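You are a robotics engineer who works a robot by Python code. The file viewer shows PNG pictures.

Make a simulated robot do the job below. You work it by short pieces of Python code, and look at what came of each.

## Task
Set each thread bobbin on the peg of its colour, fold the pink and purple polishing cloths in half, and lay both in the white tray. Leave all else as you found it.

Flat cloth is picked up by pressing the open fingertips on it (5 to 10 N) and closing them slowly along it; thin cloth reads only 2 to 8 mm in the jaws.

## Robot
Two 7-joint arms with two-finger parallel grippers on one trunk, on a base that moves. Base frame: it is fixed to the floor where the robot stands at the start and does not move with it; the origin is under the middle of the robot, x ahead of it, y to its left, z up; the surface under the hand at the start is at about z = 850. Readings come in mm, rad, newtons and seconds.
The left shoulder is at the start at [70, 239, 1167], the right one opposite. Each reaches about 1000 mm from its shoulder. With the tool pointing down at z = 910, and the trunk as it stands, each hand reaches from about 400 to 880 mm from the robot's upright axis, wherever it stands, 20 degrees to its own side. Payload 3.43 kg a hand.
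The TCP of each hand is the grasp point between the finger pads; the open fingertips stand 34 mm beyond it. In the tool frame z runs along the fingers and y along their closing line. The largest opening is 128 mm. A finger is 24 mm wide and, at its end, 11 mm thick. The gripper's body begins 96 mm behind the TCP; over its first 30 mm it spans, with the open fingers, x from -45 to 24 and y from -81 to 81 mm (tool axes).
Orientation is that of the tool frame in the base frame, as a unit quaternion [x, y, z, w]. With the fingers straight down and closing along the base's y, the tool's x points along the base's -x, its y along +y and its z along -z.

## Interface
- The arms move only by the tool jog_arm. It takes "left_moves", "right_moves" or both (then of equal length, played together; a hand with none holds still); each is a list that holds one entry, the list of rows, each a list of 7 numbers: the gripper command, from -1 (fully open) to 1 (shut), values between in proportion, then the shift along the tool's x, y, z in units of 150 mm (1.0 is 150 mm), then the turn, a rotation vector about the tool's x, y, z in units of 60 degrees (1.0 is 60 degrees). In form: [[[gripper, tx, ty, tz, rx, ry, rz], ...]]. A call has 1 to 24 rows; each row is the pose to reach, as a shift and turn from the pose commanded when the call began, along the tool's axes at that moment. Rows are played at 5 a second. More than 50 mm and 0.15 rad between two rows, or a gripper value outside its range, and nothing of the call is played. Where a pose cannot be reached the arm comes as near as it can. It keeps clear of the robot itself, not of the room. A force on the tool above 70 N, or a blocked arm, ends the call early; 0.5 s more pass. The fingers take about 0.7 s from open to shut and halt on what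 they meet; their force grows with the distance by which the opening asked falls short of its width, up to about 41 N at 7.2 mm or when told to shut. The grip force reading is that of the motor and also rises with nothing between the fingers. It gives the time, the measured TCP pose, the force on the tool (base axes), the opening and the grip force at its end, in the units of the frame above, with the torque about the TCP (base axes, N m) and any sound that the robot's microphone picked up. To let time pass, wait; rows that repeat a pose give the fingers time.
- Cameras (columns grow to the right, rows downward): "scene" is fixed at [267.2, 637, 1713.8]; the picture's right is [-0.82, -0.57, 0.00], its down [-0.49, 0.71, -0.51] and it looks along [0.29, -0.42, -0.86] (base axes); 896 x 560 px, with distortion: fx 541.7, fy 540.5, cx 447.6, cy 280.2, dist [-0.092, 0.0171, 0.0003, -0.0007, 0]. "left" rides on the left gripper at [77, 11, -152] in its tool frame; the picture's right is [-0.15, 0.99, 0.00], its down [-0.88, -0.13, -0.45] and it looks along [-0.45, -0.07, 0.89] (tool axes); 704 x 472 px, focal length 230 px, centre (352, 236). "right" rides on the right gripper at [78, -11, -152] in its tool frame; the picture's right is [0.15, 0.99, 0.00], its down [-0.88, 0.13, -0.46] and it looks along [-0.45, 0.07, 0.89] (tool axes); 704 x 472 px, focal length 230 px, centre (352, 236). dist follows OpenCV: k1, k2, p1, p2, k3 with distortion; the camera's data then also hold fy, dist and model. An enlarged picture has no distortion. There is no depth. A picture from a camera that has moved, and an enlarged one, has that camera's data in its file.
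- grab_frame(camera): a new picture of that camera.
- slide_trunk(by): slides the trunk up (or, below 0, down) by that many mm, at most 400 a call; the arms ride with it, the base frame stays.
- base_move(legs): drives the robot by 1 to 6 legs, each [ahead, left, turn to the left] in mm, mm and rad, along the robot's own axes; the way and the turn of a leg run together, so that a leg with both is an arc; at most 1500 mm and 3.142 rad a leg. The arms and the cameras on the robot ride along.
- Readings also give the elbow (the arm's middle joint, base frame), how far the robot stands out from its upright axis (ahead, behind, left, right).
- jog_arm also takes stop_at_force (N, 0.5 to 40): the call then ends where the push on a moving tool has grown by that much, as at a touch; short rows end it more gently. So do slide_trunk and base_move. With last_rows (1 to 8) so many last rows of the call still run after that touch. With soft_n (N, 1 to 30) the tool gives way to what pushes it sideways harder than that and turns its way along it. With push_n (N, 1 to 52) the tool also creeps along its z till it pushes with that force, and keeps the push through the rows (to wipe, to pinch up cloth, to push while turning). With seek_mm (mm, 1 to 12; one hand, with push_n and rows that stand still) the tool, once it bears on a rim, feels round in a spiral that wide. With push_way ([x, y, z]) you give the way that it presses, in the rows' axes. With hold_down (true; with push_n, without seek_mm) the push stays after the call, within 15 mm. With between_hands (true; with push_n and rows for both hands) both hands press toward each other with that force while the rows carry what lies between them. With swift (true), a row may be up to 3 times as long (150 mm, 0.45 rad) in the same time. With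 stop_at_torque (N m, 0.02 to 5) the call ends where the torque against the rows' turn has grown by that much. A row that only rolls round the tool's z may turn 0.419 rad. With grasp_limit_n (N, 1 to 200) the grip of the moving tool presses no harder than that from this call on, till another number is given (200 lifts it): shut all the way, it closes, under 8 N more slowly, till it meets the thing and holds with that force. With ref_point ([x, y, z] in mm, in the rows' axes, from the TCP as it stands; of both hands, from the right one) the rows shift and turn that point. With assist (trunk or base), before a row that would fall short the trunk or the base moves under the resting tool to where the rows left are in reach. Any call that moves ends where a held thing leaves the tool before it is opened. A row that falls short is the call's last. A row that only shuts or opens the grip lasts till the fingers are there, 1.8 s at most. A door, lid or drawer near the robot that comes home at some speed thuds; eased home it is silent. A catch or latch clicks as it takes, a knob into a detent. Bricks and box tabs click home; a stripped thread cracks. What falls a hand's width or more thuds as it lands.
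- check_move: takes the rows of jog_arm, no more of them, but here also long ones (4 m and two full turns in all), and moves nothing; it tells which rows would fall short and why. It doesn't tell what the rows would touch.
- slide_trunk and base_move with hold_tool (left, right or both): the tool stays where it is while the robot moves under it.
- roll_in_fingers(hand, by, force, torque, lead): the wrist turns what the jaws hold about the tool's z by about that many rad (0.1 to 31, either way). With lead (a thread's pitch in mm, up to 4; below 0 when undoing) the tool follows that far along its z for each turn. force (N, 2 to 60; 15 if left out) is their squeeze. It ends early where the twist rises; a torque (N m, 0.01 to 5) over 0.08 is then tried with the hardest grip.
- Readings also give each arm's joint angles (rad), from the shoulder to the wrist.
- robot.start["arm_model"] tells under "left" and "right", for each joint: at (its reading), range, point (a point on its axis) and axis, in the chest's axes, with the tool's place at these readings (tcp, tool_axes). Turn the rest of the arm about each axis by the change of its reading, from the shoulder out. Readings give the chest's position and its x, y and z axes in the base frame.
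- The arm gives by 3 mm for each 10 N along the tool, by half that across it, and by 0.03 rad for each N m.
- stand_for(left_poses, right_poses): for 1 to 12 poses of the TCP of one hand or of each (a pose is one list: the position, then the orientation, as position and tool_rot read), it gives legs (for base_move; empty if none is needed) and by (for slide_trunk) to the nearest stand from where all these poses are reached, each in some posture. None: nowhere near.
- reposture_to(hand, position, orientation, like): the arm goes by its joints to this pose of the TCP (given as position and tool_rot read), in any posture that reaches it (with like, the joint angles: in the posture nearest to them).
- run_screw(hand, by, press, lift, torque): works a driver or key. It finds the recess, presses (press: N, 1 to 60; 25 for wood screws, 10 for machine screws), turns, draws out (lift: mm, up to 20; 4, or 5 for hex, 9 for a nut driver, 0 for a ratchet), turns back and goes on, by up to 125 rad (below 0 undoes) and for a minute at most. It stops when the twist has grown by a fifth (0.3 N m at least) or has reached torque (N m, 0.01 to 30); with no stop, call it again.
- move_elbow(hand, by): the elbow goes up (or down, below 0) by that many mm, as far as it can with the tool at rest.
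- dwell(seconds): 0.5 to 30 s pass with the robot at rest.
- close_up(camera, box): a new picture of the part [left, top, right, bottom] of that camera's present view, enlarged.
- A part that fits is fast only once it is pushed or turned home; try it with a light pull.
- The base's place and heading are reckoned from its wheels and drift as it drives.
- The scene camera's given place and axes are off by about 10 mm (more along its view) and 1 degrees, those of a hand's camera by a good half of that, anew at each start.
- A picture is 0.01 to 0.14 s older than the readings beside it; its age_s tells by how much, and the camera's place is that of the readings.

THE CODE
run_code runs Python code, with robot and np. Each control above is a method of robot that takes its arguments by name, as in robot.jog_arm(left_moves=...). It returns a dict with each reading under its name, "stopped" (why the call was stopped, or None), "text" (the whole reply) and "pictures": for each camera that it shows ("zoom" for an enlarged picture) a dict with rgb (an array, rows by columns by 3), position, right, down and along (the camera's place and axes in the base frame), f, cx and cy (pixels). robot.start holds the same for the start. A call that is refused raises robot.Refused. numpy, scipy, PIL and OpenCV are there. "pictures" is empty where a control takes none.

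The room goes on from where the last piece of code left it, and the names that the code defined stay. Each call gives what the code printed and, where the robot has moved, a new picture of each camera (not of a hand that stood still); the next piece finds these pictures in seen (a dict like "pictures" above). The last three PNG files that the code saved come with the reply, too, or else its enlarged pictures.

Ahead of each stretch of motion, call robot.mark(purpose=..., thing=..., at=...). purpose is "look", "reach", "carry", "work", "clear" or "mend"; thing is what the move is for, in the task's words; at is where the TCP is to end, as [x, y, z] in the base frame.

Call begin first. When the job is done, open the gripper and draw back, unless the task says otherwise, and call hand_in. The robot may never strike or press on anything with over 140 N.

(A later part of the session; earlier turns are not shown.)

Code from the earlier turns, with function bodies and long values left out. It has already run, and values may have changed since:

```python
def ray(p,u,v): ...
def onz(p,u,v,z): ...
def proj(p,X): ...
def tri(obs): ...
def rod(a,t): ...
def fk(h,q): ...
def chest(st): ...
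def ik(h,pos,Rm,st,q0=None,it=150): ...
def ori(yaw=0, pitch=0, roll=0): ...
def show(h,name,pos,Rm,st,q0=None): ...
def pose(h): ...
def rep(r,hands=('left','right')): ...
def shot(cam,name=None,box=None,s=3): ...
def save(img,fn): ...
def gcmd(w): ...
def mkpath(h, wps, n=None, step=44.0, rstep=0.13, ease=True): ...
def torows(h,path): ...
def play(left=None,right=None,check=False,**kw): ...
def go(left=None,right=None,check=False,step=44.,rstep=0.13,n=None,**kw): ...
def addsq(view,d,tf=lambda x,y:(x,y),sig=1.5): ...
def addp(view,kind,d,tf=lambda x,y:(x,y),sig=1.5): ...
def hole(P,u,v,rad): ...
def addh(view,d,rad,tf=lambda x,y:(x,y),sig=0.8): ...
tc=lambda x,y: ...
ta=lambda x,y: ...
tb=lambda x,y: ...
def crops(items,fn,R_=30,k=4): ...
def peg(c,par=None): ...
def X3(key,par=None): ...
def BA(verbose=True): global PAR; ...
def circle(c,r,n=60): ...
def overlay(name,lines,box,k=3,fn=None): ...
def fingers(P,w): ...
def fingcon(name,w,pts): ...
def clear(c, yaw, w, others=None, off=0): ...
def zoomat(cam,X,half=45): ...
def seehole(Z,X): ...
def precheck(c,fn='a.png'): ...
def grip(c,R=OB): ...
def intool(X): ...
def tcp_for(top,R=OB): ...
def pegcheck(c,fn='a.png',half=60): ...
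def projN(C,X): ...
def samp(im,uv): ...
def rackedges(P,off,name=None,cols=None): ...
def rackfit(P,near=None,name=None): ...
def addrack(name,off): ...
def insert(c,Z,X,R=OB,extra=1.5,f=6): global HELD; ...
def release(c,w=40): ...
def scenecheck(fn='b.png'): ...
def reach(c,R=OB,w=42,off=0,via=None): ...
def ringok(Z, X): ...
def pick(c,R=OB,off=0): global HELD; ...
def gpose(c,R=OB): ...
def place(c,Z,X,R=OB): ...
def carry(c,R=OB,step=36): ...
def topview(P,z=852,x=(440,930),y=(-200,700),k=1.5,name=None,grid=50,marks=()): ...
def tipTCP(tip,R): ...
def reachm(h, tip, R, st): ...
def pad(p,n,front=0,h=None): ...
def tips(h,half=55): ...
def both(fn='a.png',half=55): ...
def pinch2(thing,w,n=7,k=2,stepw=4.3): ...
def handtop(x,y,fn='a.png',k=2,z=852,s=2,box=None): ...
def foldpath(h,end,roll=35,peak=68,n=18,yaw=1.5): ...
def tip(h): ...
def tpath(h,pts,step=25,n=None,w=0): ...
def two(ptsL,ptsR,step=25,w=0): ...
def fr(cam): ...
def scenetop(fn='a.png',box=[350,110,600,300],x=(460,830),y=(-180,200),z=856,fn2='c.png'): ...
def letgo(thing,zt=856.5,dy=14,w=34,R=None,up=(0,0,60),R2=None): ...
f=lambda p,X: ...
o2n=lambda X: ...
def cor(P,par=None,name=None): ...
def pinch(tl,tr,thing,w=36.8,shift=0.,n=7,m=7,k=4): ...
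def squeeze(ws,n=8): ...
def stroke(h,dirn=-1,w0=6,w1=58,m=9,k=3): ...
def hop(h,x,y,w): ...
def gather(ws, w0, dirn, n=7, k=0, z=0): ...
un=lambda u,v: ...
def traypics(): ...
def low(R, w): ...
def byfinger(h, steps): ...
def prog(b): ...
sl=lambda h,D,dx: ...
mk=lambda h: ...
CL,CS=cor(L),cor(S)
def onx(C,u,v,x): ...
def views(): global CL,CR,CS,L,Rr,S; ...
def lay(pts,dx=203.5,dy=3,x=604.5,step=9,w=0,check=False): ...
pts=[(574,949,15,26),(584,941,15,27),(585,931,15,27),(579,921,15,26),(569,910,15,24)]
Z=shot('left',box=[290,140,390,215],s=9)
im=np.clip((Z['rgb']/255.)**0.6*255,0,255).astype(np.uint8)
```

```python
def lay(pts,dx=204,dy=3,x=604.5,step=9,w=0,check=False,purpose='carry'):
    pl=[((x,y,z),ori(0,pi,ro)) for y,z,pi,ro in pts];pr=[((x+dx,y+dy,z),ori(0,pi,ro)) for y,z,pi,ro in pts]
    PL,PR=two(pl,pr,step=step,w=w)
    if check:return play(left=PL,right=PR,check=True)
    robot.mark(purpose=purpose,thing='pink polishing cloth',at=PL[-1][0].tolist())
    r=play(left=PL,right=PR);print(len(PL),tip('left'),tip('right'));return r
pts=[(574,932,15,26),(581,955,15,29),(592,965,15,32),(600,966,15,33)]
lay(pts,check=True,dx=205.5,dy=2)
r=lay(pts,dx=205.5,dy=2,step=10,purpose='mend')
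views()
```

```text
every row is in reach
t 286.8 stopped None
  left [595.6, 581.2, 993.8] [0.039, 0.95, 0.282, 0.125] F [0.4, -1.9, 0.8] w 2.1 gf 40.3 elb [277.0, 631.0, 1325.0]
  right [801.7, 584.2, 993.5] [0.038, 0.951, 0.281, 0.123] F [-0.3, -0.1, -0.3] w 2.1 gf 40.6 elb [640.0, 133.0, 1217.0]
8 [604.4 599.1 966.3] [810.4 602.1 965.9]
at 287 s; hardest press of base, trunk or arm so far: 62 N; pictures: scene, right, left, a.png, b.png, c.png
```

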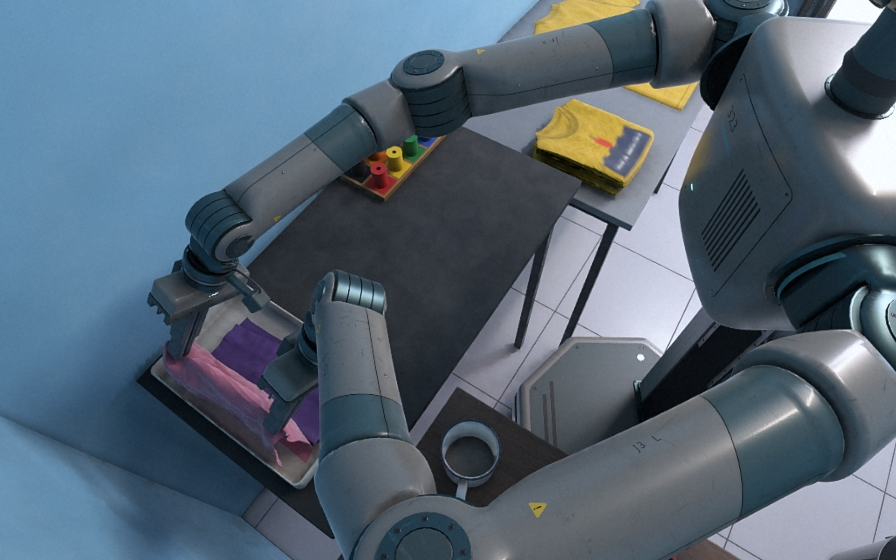

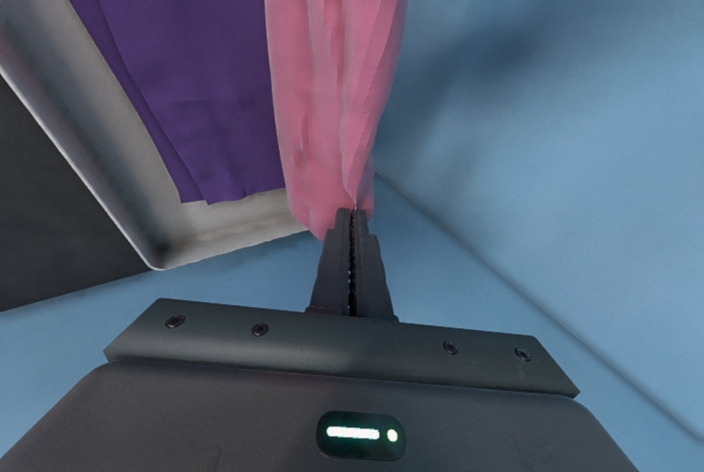

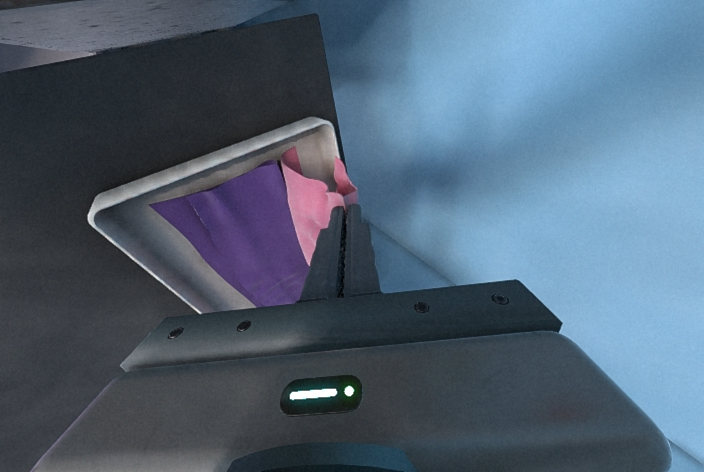

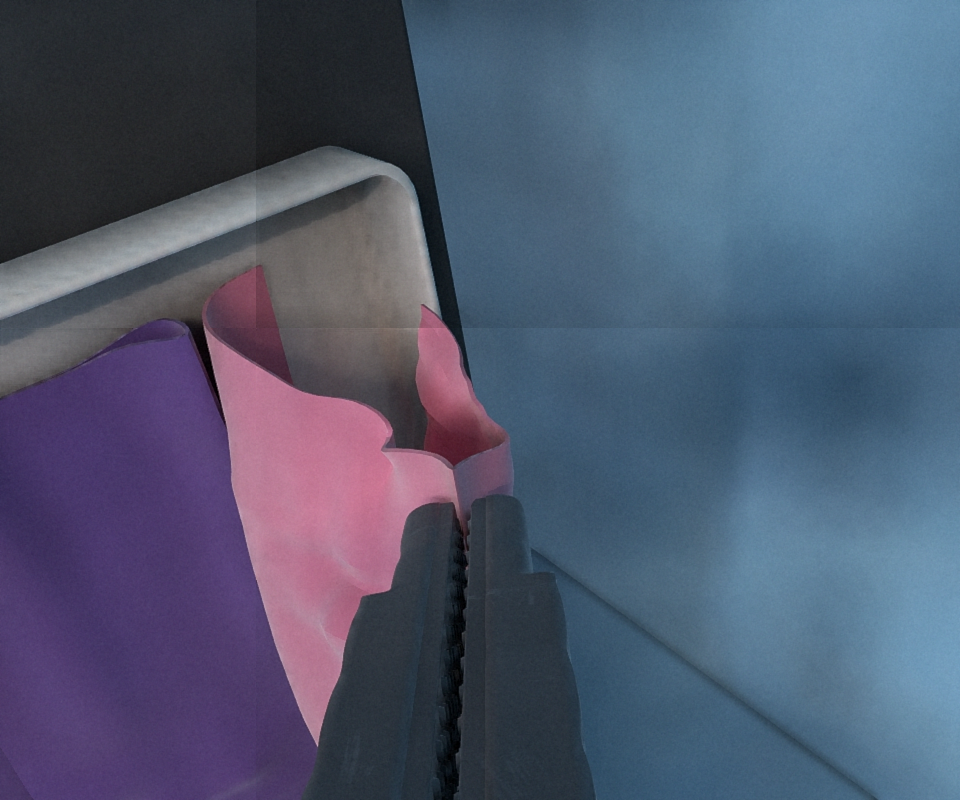

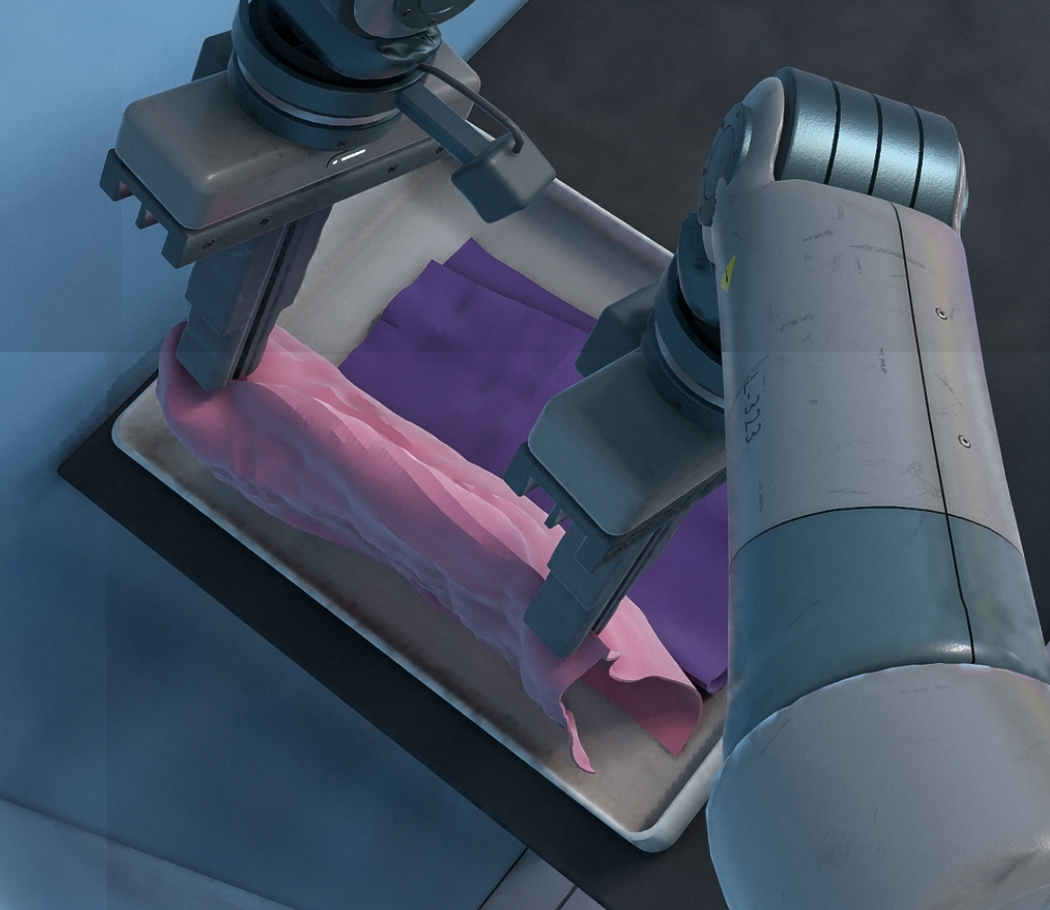

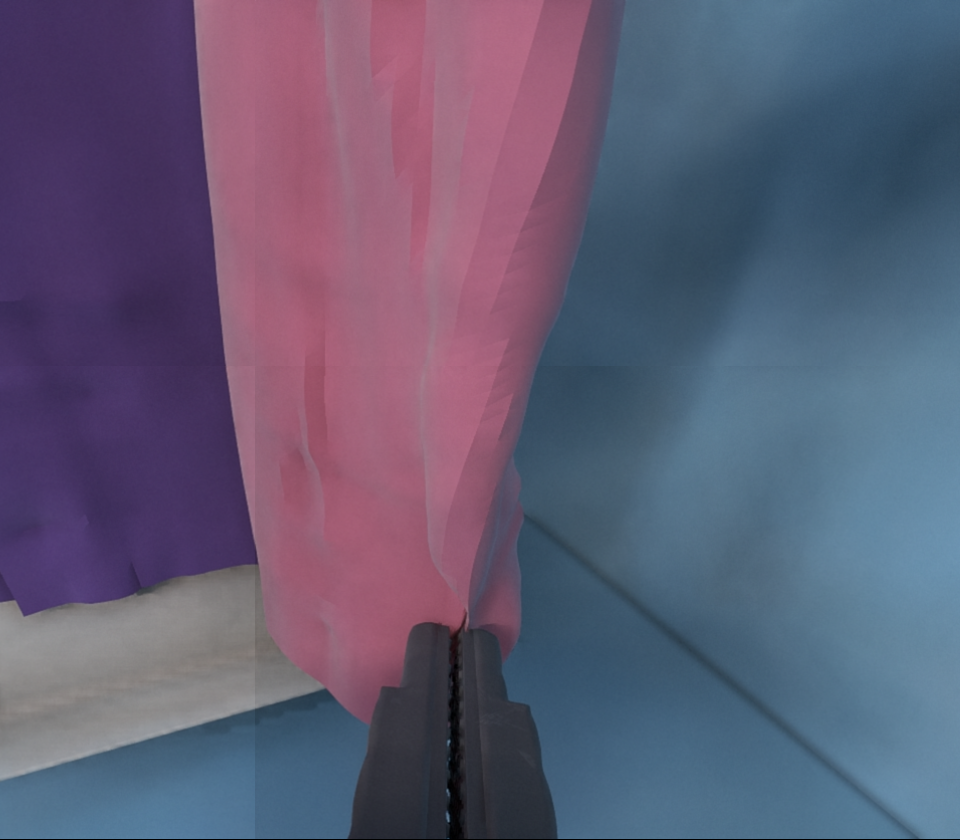

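```python
print('bottom corner',tri([(CL,262,266),(CS,679,754)]))
print('top corner',tri([(CL,422,305),(CS,594,772)]))
print('cam',CL['position'])
Z=shot('scene',box=[140,330,310,490],s=6);CZ=cor(Z);save(np.clip((Z['rgb']/255.)**0.7*255,0,255).astype(np.uint8),'a.png')
Y=shot('left',box=[300,140,390,215],s=9);CY=cor(Y);save(np.clip((Y['rgb']/255.)**0.7*255,0,255).astype(np.uint8),'b.png')
sil=[(165,415),(215,475),(260,505),(330,530),(400,570),(450,612),(500,655),(540,705),(572,745)]
for z in(880,900):print(z,[onz(CS,u,v,z)[:2].round() for u,v in sil])
for u,v in((420,335),(416,375),(422,402),(428,420),(422,450)):
    o,d=ray(CL,u,v);print((u,v),[(o+d*(y-o[1])/d[1]).round() for y in(612,618,624,630)])
```

```text
bottom corner (array([567.4, 606. , 861.7]), [0.5, 0.5])
top corner (array([578.3, 632.7, 899.3]), [0.1, 0.1])
cam [ 479.   521.5 1111.6]
880 [array([870., 629.]), array([826., 636.]), array([797., 634.]), array([761., 624.]), array([721., 618.]), array([688., 619.]), array([655., 620.]), array([625., 626.]), array([601., 630.])]
900 [array([855., 629.]), array([813., 636.]), array([785., 634.]), array([750., 624.]), array([710., 619.]), array([678., 619.]), array([646., 620.]), array([616., 626.]), array([593., 630.])]
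(420, 335) [array([568., 612., 935.]), array([574., 618., 923.]), array([580., 624., 912.]), array([586., 630., 900.])]
(416, 375) [array([580., 612., 929.]), array([587., 618., 917.]), array([593., 624., 905.]), array([600., 630., 893.])]
(422, 402) [array([587., 612., 929.]), array([594., 618., 917.]), array([601., 624., 905.]), array([609., 630., 893.])]
(428, 420) [array([592., 612., 930.]), array([599., 618., 918.]), array([607., 624., 906.]), array([614., 630., 894.])]
(422, 450) [array([603., 612., 923.]), array([611., 618., 911.]), array([620., 624., 898.]), array([628., 630., 886.])]
at 287 s; hardest press of base, trunk or arm so far: 62 N; pictures: a.png, b.png
```

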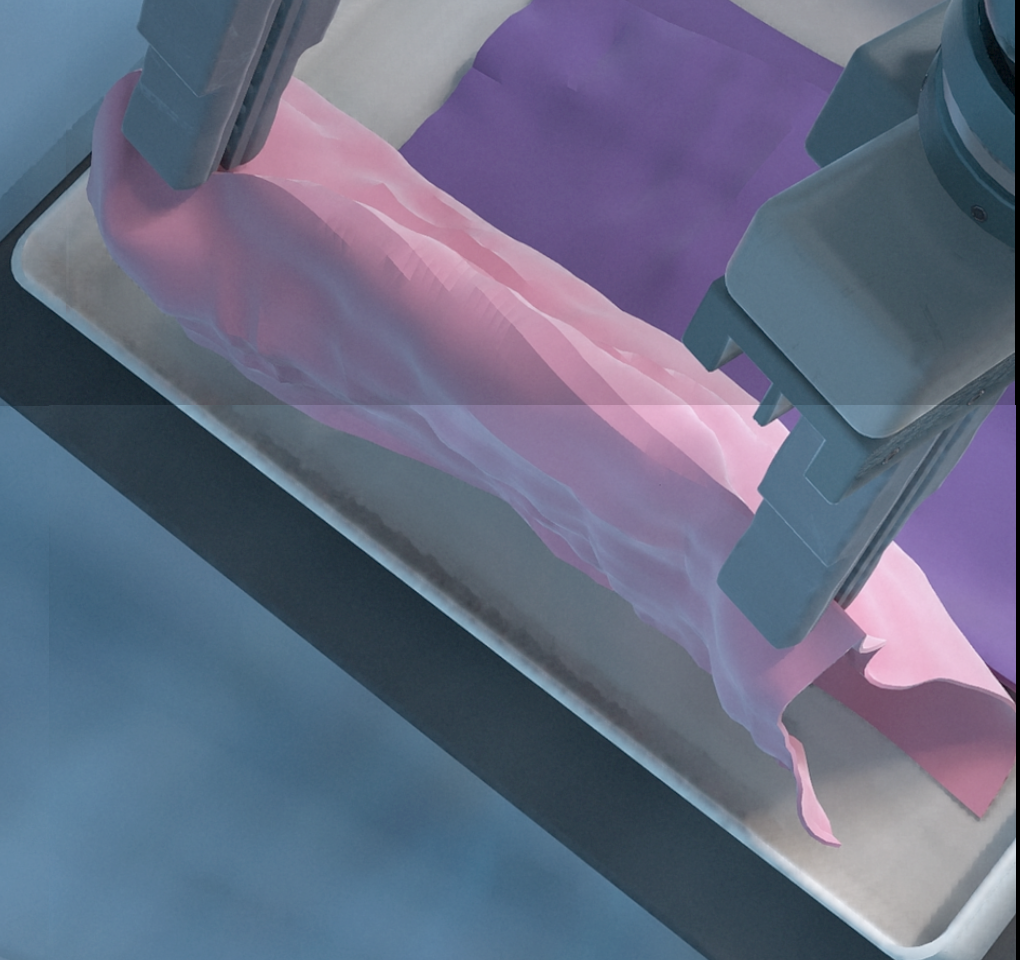

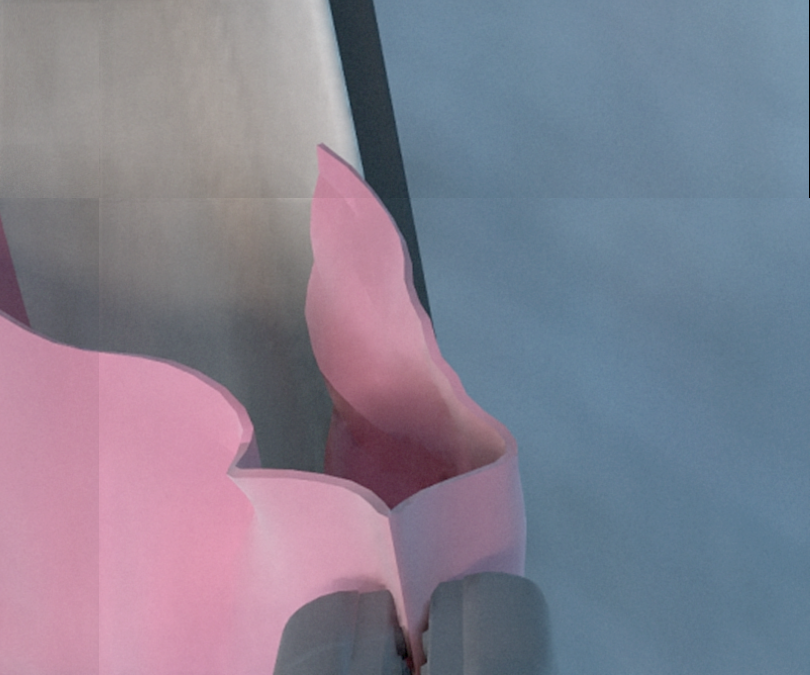

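```python
pts=[(600,950,15,33),(594,939,15,32),(581,928,15,30),(568,917,15,28),(556,905,15,25)]
lay(pts,check=True,dx=205.5,dy=1)
r=lay(pts,dx=205.5,dy=1,step=9)
views()
```

```text
every row is in reach
t 289.6 stopped None
  left [596.1, 542.1, 934.7] [0.025, 0.968, 0.214, 0.129] F [-0.2, -1.2, 1.3] w 2.1 gf 40.6 elb [286.0, 627.0, 1286.0]
  right [800.8, 542.6, 934.9] [0.028, 0.968, 0.213, 0.128] F [-0.4, 0.1, 0.9] w 2.1 gf 41.1 elb [646.0, 120.0, 1195.0]
10 [605.  556.  904.9] [809.6 556.4 905.1]
at 290 s; hardest press of base, trunk or arm so far: 62 N; pictures: scene, right, left, a.png, b.png, c.png
```

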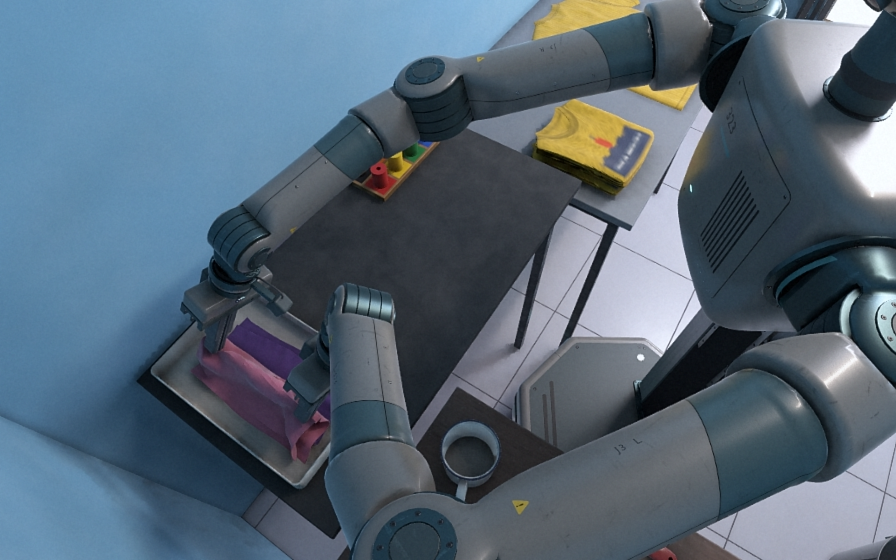

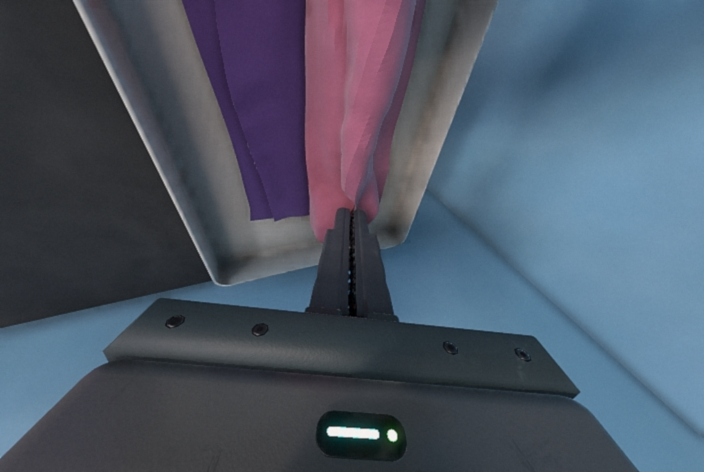

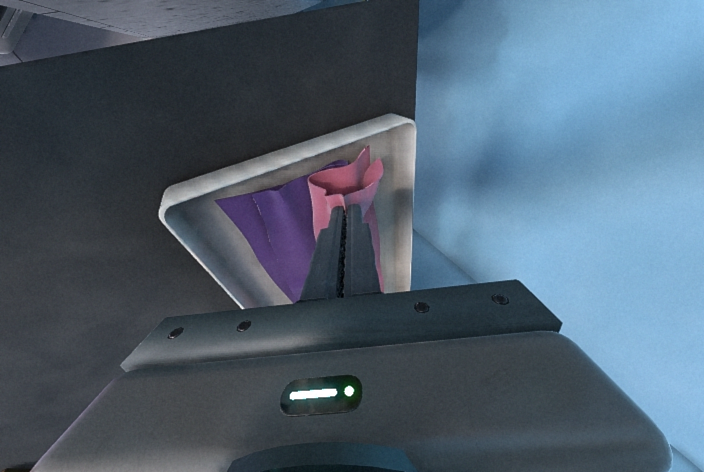

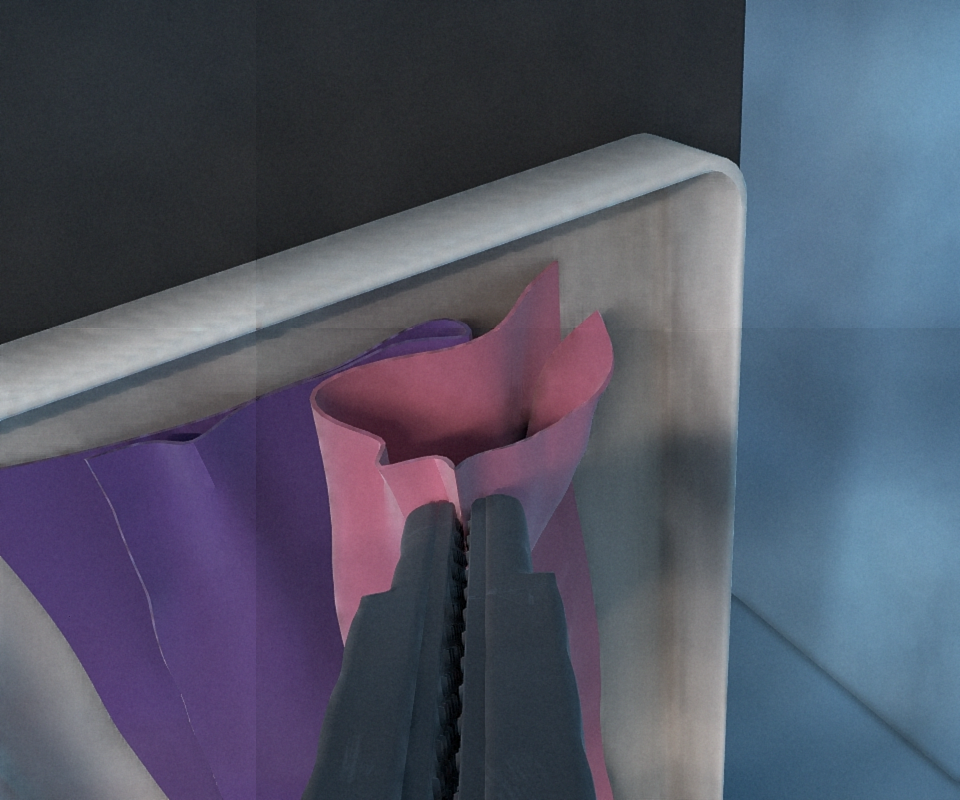

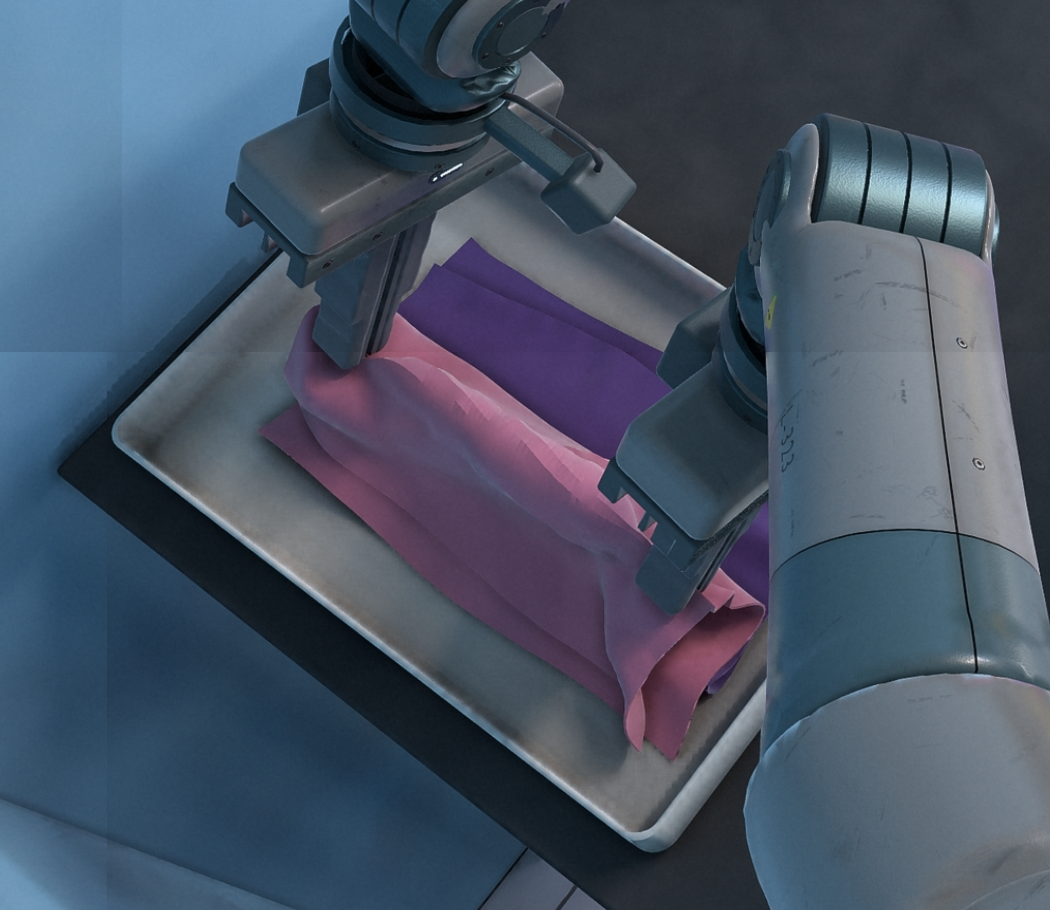

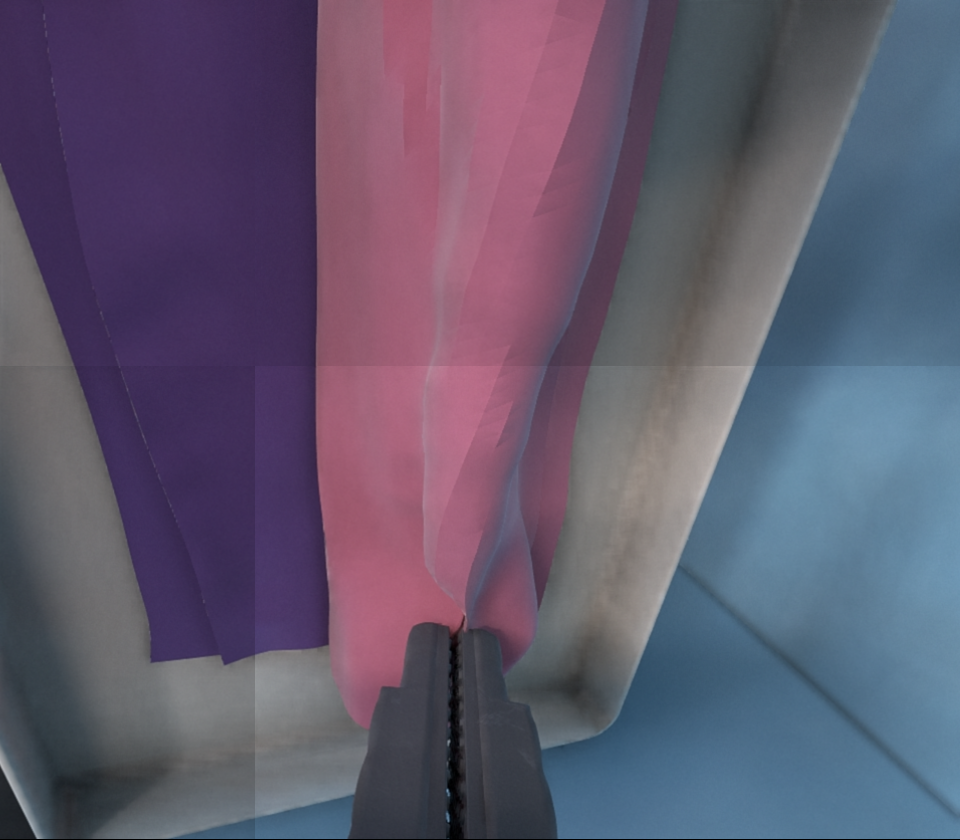

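```python
Z=shot('scene',box=[175,320,345,480],s=6);CZ=cor(Z);save(np.clip((Z['rgb']/255.)**0.8*1.3*255,0,255).astype(np.uint8),'a.png')
Y=shot('left',box=[300,135,400,215],s=9);CY=cor(Y);save(np.clip((Y['rgb']/255.)**0.7*255,0,255).astype(np.uint8),'b.png')
print('bottom corner',tri([(CL,558,260),(CS,674,759)]))
print('top corner',tri([(CL,598,310),(CS,639,751)]))
print([onz(CL,u,v,861).round() for u,v in((598,310),(560,345),(535,385),(528,420),(510,442))])
```

```text
bottom corner (array([568.6, 608.7, 857.5]), [0.1, 0.1])
top corner (array([581.2, 615.1, 864.7]), [0.0, 0.0])
[array([583., 617., 861.]), array([589., 605., 861.]), array([597., 597., 861.]), array([606., 594., 861.]), array([611., 588., 861.])]
at 290 s; hardest press of base, trunk or arm so far: 62 N; pictures: a.png, b.png
```

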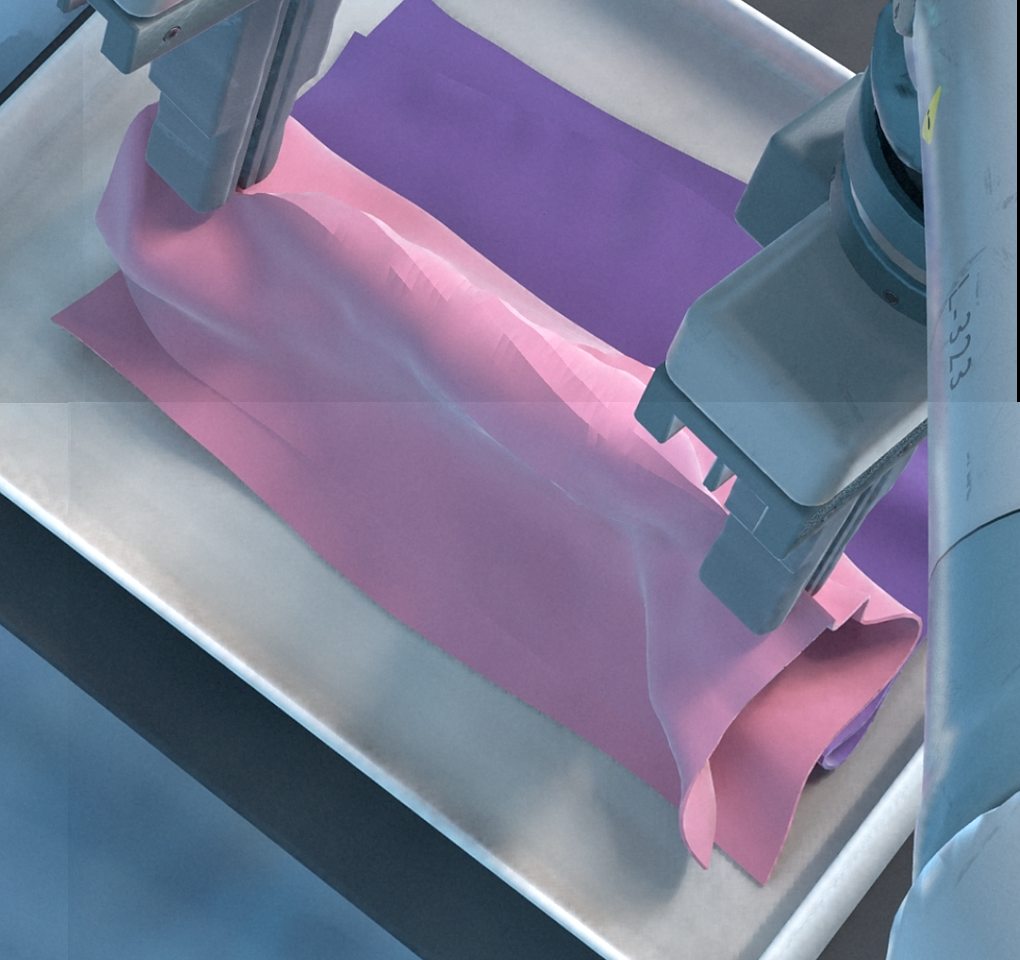

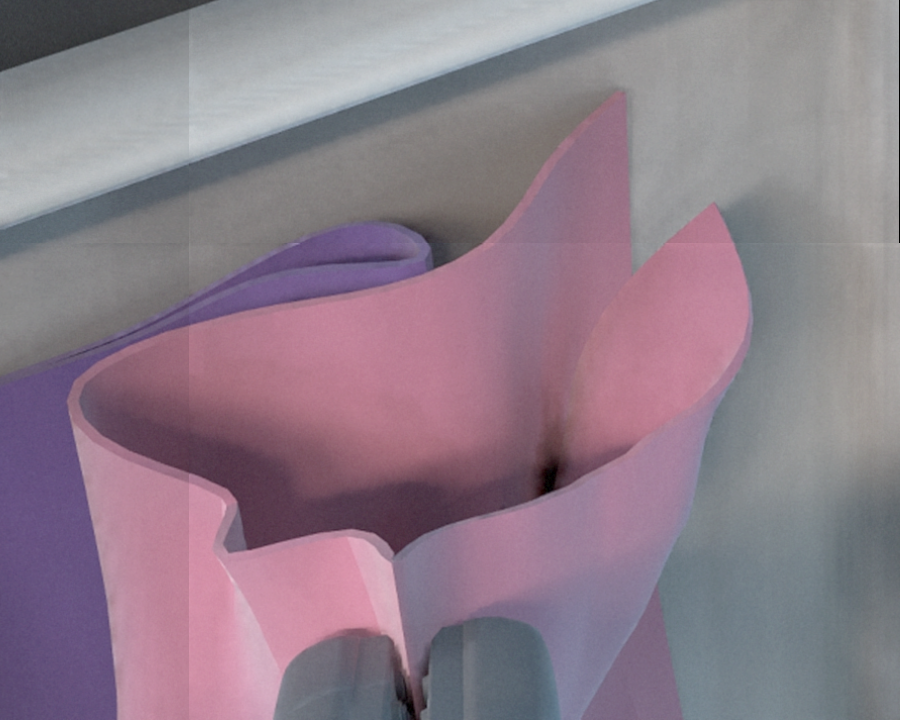

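```python
pts=[(545,894,16,23),(536,884,17,20),(531,877,17,18)]
lay(pts,check=True,dx=205.5,dy=0)
r=lay(pts,dx=205.5,dy=0,step=8)
views()
```

```text
every row is in reach
t 291.2 stopped None
  left [594.7, 521.5, 907.5] [0.024, 0.977, 0.156, 0.144] F [0.0, -0.8, 1.1] w 2.1 gf 40.9 elb [275.0, 633.0, 1264.0]
  right [800.0, 521.8, 907.5] [0.024, 0.977, 0.156, 0.147] F [-0.1, 0.3, 1.8] w 2.1 gf 40.7 elb [639.0, 127.0, 1189.0]
6 [604.5 531.6 876.6] [810.  531.9 876.6]
at 291 s; hardest press of base, trunk or arm so far: 62 N; pictures: scene, right, left, a.png, b.png, c.png
```

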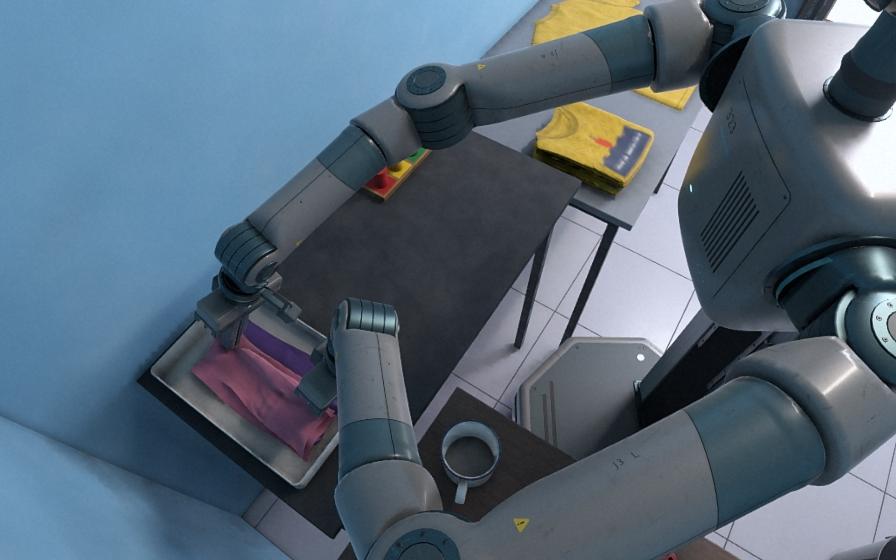

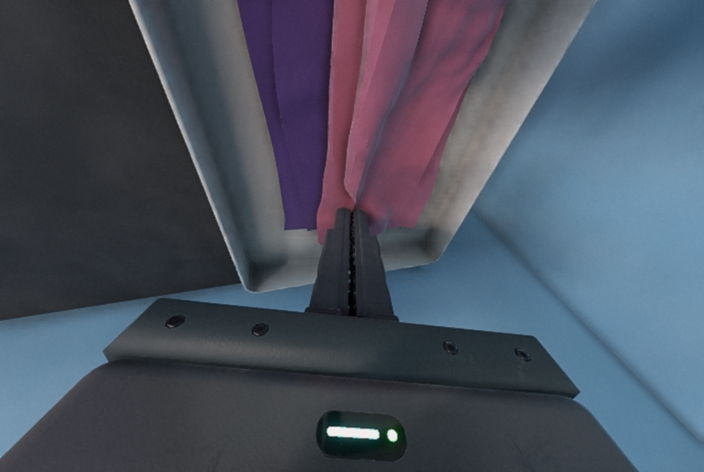

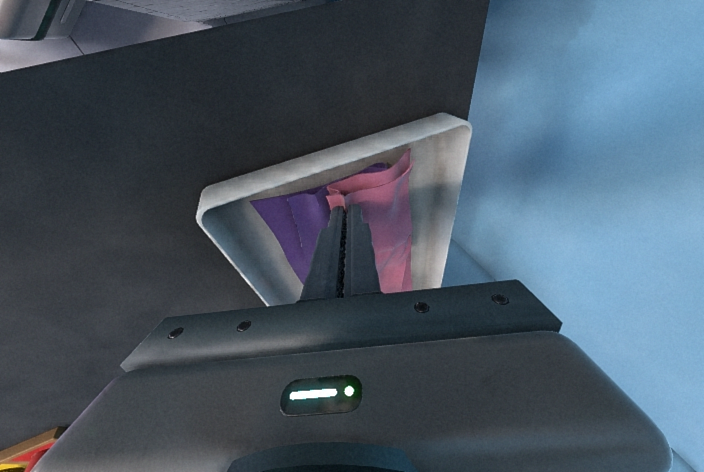

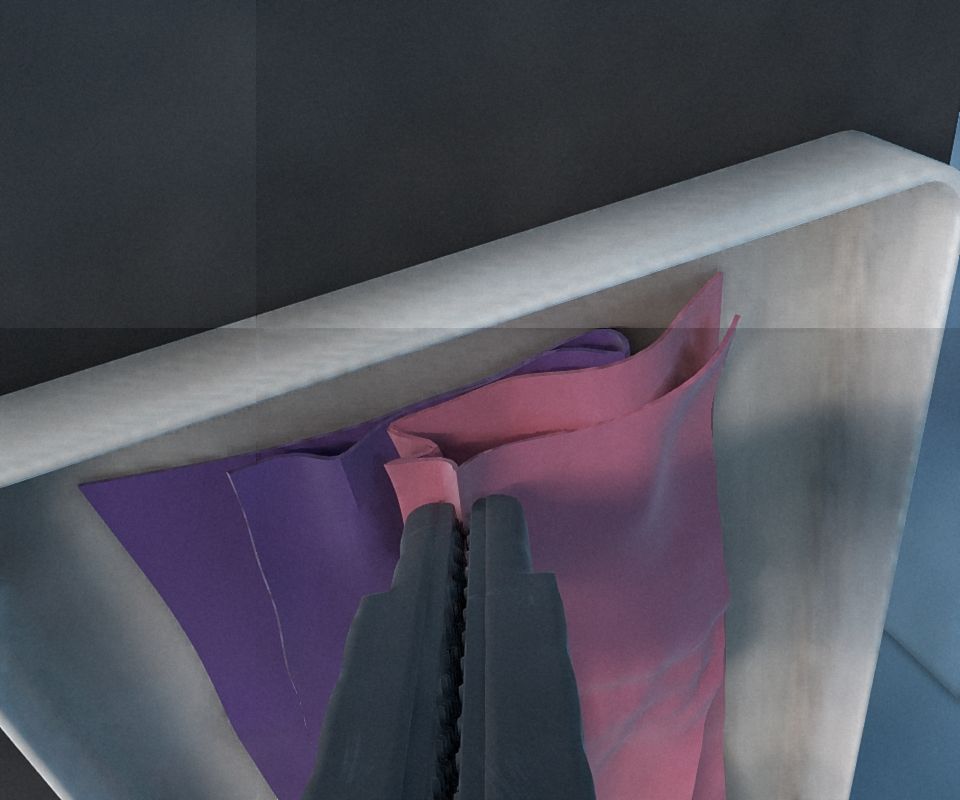

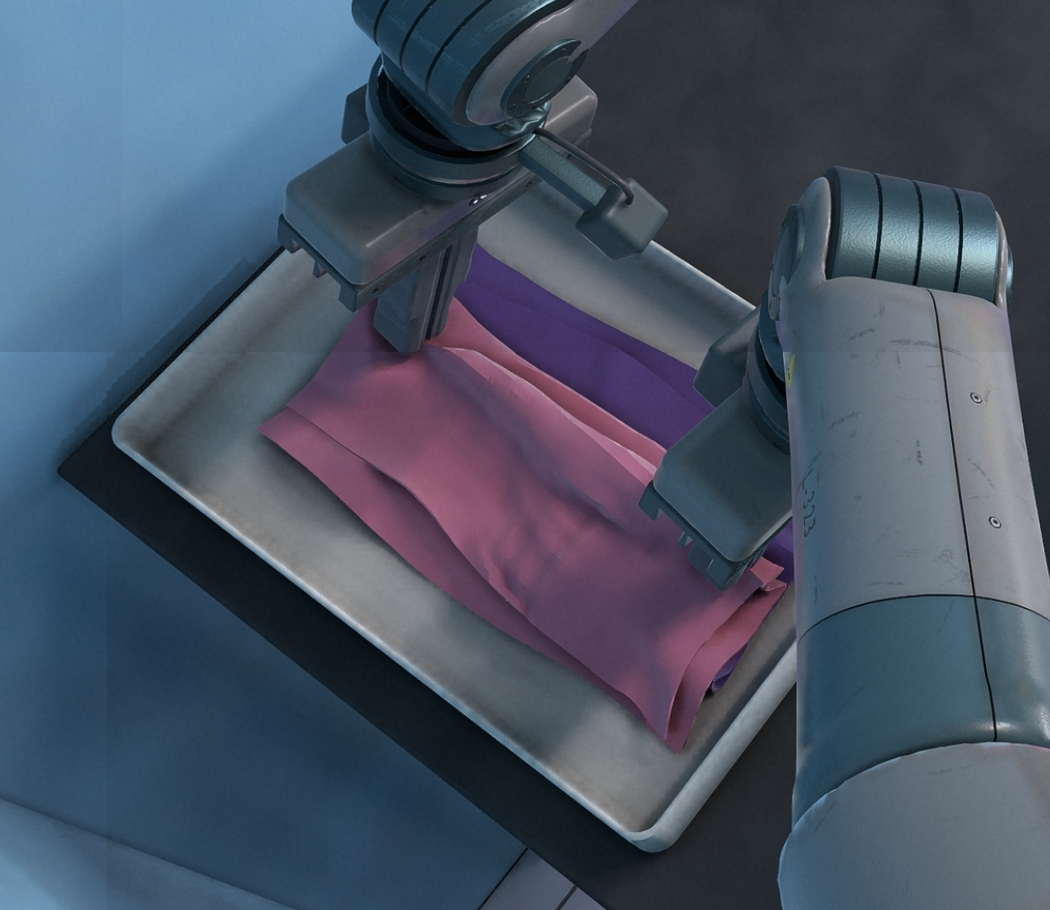

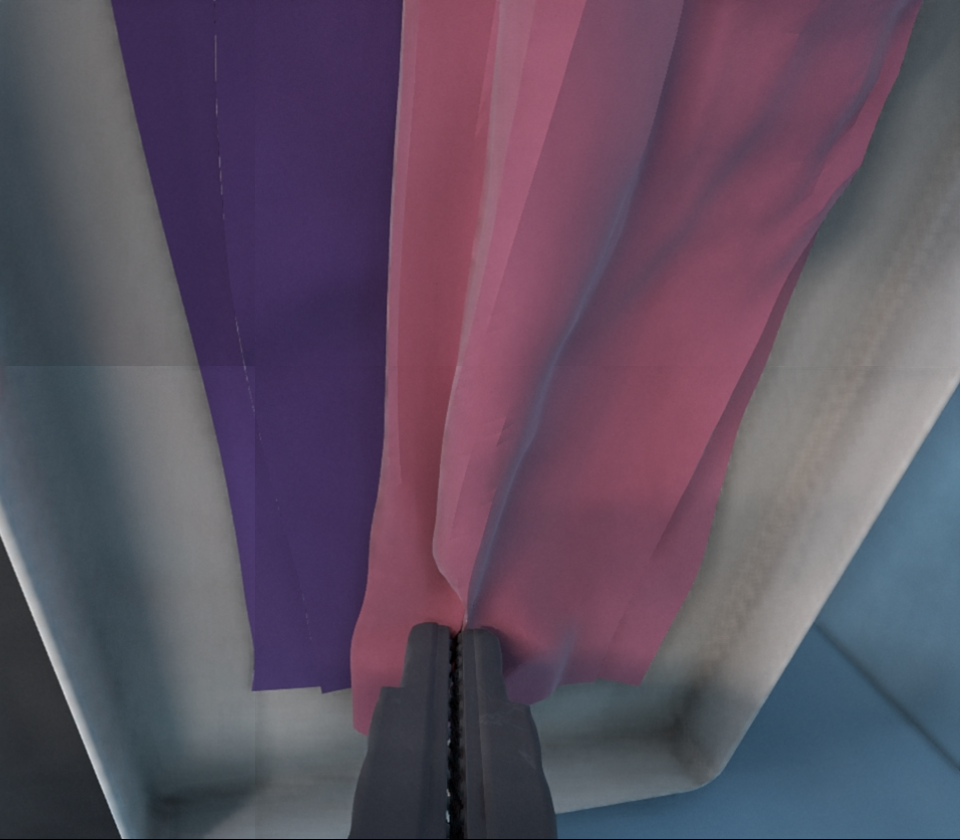

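```python
def rel(h):
    p,R=pose(h);out=[]
    for dy,dz,w in((0,-1.5,0),(-3,-1.5,7),(-6,-0.5,13),(-9,0.5,19),(-9,1,19),(-9,7,20),(-10,22,22),(-12,45,24)):
        out.append((p+[0,dy,dz],R,w))
    return out
PL,PR=rel('left'),rel('right')
robot.mark(purpose='clear',thing='pink polishing cloth',at=PL[-1][0].tolist())
r=play(left=PL,right=PR)
views()
```

```text
t 293.3 stopped None
  left [594.3, 510.1, 952.5] [0.024, 0.977, 0.153, 0.144] F [-0.7, -0.8, 0.4] w 22.5 gf 0.0 elb [275.0, 633.0, 1293.0]
  right [799.8, 508.9, 952.1] [0.024, 0.977, 0.156, 0.145] F [-0.1, -0.4, -0.1] w 22.5 gf 0.1 elb [662.0, 105.0, 1214.0]
at 293 s; hardest press of base, trunk or arm so far: 62 N; pictures: scene, right, left, a.png, b.png, c.png
```

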